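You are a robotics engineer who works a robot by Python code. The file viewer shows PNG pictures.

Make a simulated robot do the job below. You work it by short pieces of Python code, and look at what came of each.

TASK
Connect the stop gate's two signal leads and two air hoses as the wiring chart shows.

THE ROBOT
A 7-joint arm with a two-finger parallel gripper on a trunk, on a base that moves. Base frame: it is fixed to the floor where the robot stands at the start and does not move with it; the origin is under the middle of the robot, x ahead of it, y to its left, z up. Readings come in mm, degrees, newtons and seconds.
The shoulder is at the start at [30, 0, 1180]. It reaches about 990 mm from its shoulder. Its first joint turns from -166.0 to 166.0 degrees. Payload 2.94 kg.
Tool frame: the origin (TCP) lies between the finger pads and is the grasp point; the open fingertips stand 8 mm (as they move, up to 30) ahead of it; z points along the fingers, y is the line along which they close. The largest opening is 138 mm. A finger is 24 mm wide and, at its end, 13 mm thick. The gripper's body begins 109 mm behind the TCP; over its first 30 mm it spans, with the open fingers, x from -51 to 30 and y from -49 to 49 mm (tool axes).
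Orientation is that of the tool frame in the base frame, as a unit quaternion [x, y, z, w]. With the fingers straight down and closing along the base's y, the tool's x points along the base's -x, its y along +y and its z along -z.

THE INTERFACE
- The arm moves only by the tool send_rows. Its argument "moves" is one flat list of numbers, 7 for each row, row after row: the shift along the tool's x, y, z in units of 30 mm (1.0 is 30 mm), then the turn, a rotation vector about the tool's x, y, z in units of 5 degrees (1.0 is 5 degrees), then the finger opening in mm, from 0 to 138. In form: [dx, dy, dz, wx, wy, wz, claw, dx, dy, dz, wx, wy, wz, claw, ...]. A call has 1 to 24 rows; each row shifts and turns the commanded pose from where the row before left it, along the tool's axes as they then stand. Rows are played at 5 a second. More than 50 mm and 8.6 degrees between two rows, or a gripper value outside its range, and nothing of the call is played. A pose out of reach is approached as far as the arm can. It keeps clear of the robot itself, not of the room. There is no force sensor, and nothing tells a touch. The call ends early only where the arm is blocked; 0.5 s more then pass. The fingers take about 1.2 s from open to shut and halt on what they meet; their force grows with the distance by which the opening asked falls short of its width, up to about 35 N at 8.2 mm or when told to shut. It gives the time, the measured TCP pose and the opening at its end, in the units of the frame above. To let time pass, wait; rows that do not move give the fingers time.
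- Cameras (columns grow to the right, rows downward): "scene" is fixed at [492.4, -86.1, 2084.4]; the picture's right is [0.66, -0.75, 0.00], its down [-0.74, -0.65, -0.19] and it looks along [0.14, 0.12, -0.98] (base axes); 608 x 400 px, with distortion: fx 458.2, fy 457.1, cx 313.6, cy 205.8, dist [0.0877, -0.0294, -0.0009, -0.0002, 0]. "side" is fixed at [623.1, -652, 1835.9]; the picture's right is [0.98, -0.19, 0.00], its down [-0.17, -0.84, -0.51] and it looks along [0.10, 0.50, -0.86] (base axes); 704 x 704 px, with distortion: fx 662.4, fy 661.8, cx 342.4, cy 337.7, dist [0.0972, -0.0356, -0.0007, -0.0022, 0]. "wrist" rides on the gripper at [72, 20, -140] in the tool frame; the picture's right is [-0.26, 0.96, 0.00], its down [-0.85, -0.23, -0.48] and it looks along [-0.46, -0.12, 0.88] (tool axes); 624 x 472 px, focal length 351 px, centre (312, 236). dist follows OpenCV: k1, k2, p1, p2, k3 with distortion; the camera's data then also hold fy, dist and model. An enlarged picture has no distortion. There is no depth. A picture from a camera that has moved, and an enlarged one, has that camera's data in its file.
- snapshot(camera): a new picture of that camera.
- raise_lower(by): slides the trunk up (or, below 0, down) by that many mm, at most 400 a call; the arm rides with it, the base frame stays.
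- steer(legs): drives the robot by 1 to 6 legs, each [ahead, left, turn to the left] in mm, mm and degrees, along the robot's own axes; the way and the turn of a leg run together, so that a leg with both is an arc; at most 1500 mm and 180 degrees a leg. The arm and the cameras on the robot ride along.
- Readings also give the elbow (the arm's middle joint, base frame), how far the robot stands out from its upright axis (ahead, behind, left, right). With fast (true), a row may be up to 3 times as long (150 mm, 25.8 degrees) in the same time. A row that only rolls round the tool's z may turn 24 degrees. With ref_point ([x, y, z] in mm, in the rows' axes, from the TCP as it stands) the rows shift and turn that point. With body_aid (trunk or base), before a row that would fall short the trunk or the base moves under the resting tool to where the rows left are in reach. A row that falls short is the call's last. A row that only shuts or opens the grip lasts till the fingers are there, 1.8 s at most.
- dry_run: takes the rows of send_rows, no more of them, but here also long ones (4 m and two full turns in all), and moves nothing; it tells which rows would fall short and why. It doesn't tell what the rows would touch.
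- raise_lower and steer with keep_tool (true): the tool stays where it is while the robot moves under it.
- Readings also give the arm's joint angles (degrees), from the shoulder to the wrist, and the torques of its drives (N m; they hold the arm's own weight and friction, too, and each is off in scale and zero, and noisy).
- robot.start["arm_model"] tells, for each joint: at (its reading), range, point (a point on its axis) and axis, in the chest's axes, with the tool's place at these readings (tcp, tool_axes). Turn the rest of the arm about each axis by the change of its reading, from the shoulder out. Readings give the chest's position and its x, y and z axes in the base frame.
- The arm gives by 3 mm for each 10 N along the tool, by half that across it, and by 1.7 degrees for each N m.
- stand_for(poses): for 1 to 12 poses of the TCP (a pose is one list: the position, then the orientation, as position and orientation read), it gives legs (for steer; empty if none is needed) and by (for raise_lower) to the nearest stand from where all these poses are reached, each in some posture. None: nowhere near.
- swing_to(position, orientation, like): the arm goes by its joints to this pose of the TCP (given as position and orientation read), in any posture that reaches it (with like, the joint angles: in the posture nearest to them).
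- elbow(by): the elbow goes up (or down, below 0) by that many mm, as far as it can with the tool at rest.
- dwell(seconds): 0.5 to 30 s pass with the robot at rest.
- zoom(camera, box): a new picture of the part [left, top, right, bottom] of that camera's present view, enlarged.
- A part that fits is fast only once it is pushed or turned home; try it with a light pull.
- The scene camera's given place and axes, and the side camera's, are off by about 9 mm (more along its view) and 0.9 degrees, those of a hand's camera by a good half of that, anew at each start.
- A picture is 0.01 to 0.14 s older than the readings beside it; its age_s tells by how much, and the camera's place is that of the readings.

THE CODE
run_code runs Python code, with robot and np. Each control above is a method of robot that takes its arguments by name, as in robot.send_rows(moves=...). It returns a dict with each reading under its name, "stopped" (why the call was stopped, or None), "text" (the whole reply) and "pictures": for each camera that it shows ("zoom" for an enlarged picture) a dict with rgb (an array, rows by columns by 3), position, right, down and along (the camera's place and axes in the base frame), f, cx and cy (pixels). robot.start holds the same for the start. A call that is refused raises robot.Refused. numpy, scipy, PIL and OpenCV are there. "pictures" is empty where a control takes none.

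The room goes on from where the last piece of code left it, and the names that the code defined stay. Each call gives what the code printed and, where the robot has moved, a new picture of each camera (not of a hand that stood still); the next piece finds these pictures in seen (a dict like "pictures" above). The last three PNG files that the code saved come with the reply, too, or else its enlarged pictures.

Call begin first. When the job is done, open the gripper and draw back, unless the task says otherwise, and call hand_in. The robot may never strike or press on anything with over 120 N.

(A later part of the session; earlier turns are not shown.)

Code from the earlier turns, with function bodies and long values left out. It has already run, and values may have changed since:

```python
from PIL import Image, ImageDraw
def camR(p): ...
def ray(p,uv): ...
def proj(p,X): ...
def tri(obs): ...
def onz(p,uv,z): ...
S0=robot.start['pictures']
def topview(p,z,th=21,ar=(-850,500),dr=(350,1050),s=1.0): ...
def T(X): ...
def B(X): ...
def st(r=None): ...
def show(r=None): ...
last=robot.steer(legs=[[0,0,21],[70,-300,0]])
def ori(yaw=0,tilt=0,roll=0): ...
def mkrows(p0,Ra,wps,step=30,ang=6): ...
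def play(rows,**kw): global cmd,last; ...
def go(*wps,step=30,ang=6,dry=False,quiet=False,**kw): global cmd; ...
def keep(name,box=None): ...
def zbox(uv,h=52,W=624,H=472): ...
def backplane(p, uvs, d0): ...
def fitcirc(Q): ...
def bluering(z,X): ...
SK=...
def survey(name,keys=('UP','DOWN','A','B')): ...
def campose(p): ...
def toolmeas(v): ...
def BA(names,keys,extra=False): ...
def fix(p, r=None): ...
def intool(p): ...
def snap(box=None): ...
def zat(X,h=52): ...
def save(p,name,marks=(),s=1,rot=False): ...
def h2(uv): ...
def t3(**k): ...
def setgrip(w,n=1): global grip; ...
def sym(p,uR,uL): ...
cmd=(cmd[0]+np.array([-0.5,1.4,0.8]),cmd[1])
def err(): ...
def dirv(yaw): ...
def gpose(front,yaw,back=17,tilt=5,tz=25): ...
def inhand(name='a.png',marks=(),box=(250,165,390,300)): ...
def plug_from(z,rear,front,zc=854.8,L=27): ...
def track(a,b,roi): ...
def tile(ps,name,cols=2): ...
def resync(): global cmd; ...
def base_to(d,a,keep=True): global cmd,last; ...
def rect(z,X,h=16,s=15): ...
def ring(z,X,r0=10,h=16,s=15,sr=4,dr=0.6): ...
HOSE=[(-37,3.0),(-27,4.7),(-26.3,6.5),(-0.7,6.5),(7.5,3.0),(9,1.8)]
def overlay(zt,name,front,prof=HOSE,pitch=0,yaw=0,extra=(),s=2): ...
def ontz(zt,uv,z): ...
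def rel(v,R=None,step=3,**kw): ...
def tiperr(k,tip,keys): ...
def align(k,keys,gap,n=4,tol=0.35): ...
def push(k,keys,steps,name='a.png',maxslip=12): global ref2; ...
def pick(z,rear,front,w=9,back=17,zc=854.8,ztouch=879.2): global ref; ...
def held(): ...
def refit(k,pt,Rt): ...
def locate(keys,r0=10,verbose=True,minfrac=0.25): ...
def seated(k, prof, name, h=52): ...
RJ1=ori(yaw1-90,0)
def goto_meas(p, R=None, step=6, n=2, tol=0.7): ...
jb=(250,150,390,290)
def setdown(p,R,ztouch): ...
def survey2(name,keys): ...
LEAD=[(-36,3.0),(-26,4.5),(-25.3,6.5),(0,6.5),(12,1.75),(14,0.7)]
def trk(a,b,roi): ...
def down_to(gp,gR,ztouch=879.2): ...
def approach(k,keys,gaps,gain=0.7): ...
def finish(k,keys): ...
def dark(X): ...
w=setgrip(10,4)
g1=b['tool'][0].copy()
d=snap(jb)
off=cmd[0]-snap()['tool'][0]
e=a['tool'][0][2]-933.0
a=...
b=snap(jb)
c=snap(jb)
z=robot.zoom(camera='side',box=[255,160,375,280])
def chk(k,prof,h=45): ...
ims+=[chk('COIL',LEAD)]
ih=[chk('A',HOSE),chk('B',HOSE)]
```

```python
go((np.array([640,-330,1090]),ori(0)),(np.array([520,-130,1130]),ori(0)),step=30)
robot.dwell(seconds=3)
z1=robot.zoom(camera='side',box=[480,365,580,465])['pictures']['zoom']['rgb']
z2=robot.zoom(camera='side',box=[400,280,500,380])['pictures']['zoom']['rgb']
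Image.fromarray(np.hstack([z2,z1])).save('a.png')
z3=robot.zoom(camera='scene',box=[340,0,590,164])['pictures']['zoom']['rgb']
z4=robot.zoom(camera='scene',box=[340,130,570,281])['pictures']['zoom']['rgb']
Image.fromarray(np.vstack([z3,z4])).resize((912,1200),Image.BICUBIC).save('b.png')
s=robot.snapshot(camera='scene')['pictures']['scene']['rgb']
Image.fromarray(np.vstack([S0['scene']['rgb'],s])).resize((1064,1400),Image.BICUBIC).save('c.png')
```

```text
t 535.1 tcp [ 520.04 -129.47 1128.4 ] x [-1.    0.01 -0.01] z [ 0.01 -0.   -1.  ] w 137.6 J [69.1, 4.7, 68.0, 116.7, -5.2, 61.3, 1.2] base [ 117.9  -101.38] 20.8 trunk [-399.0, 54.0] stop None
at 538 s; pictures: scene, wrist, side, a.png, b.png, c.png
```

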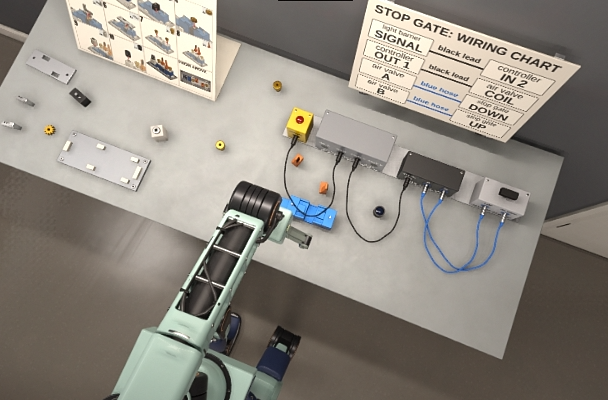

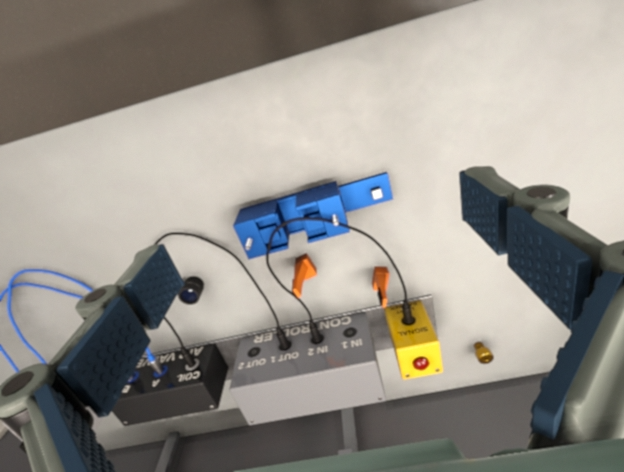

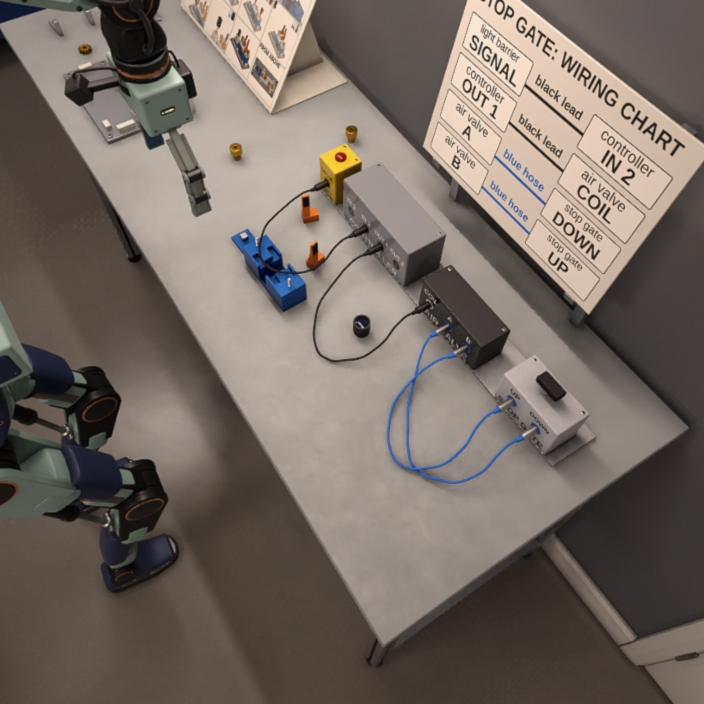

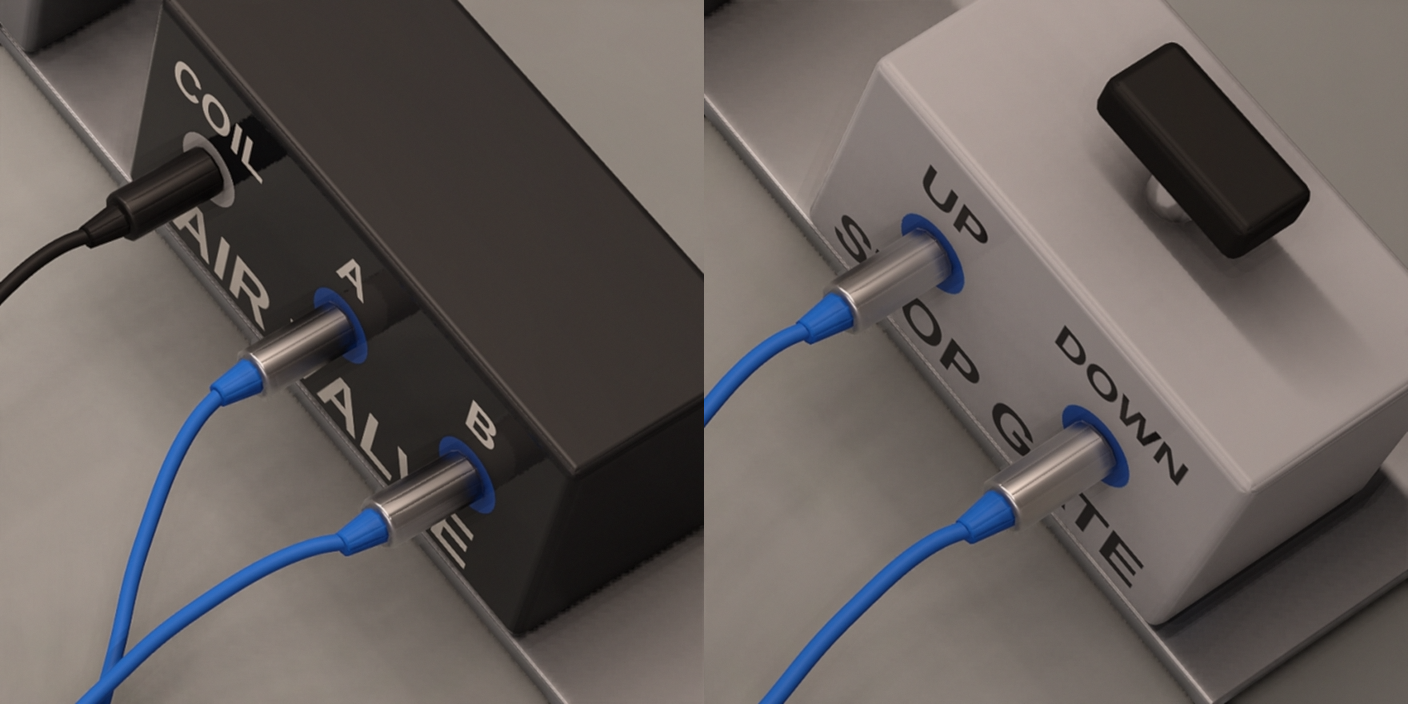

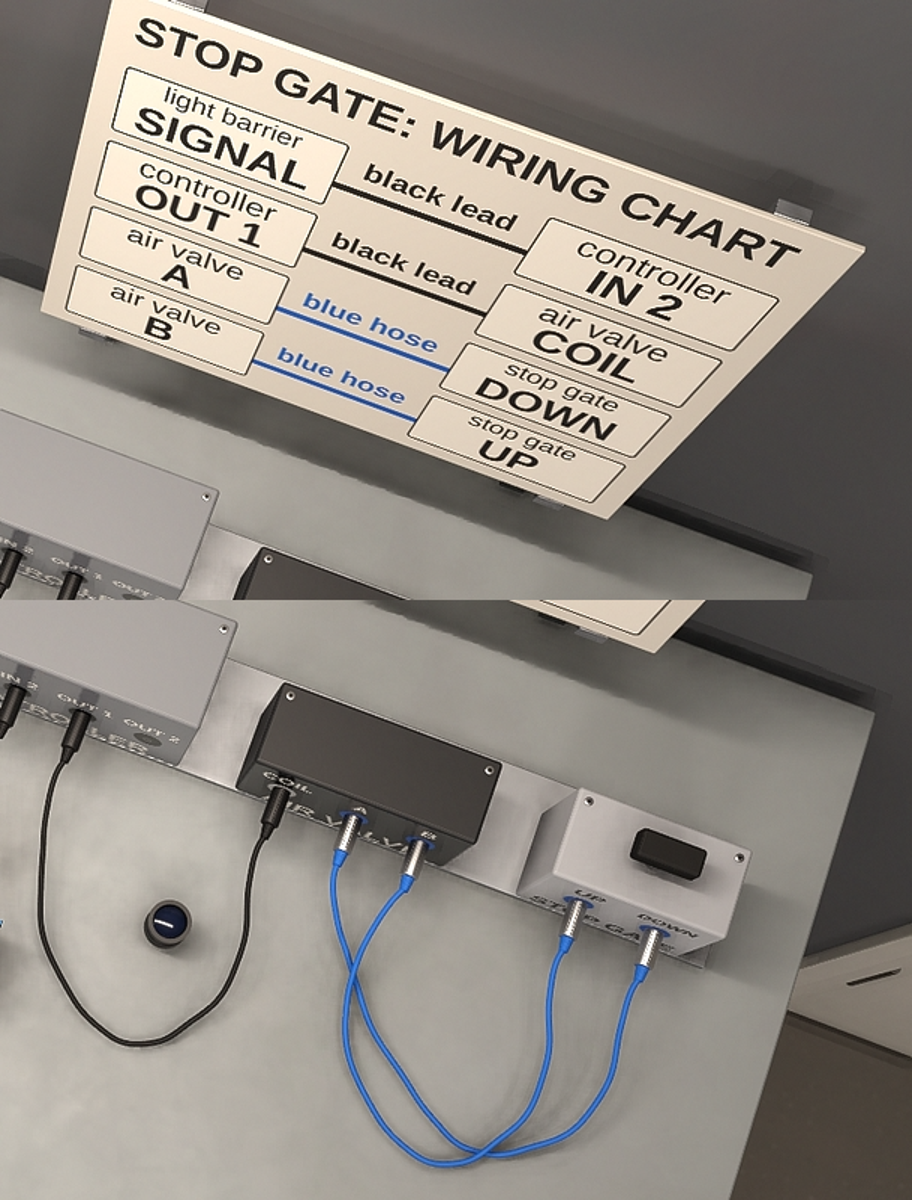

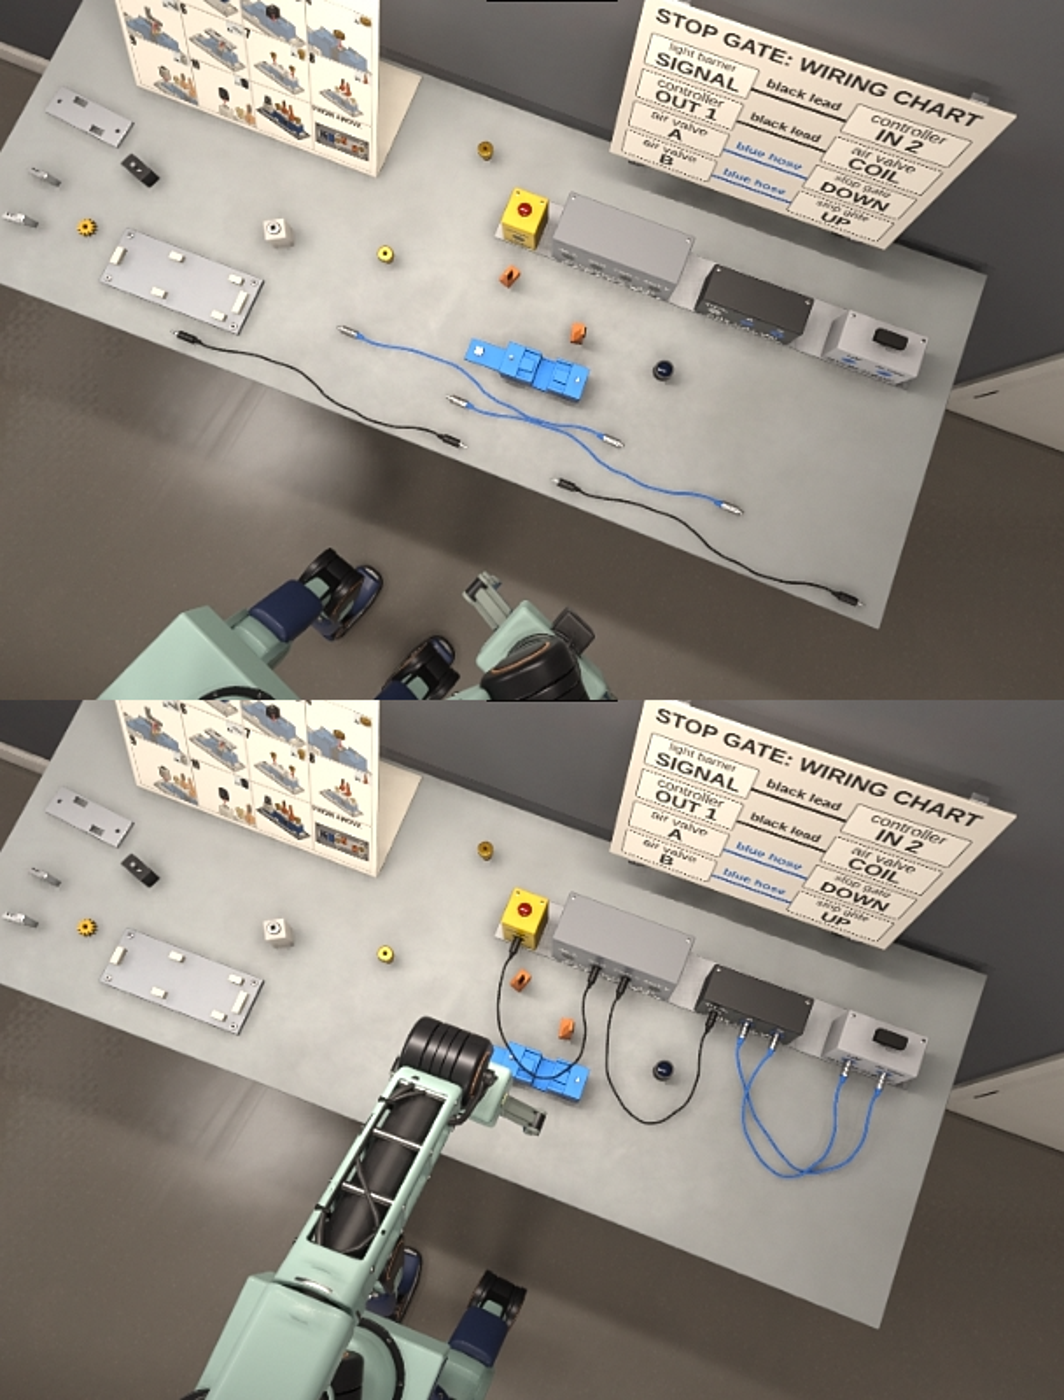

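Request:
hand_in()

```text
Handed in.
```

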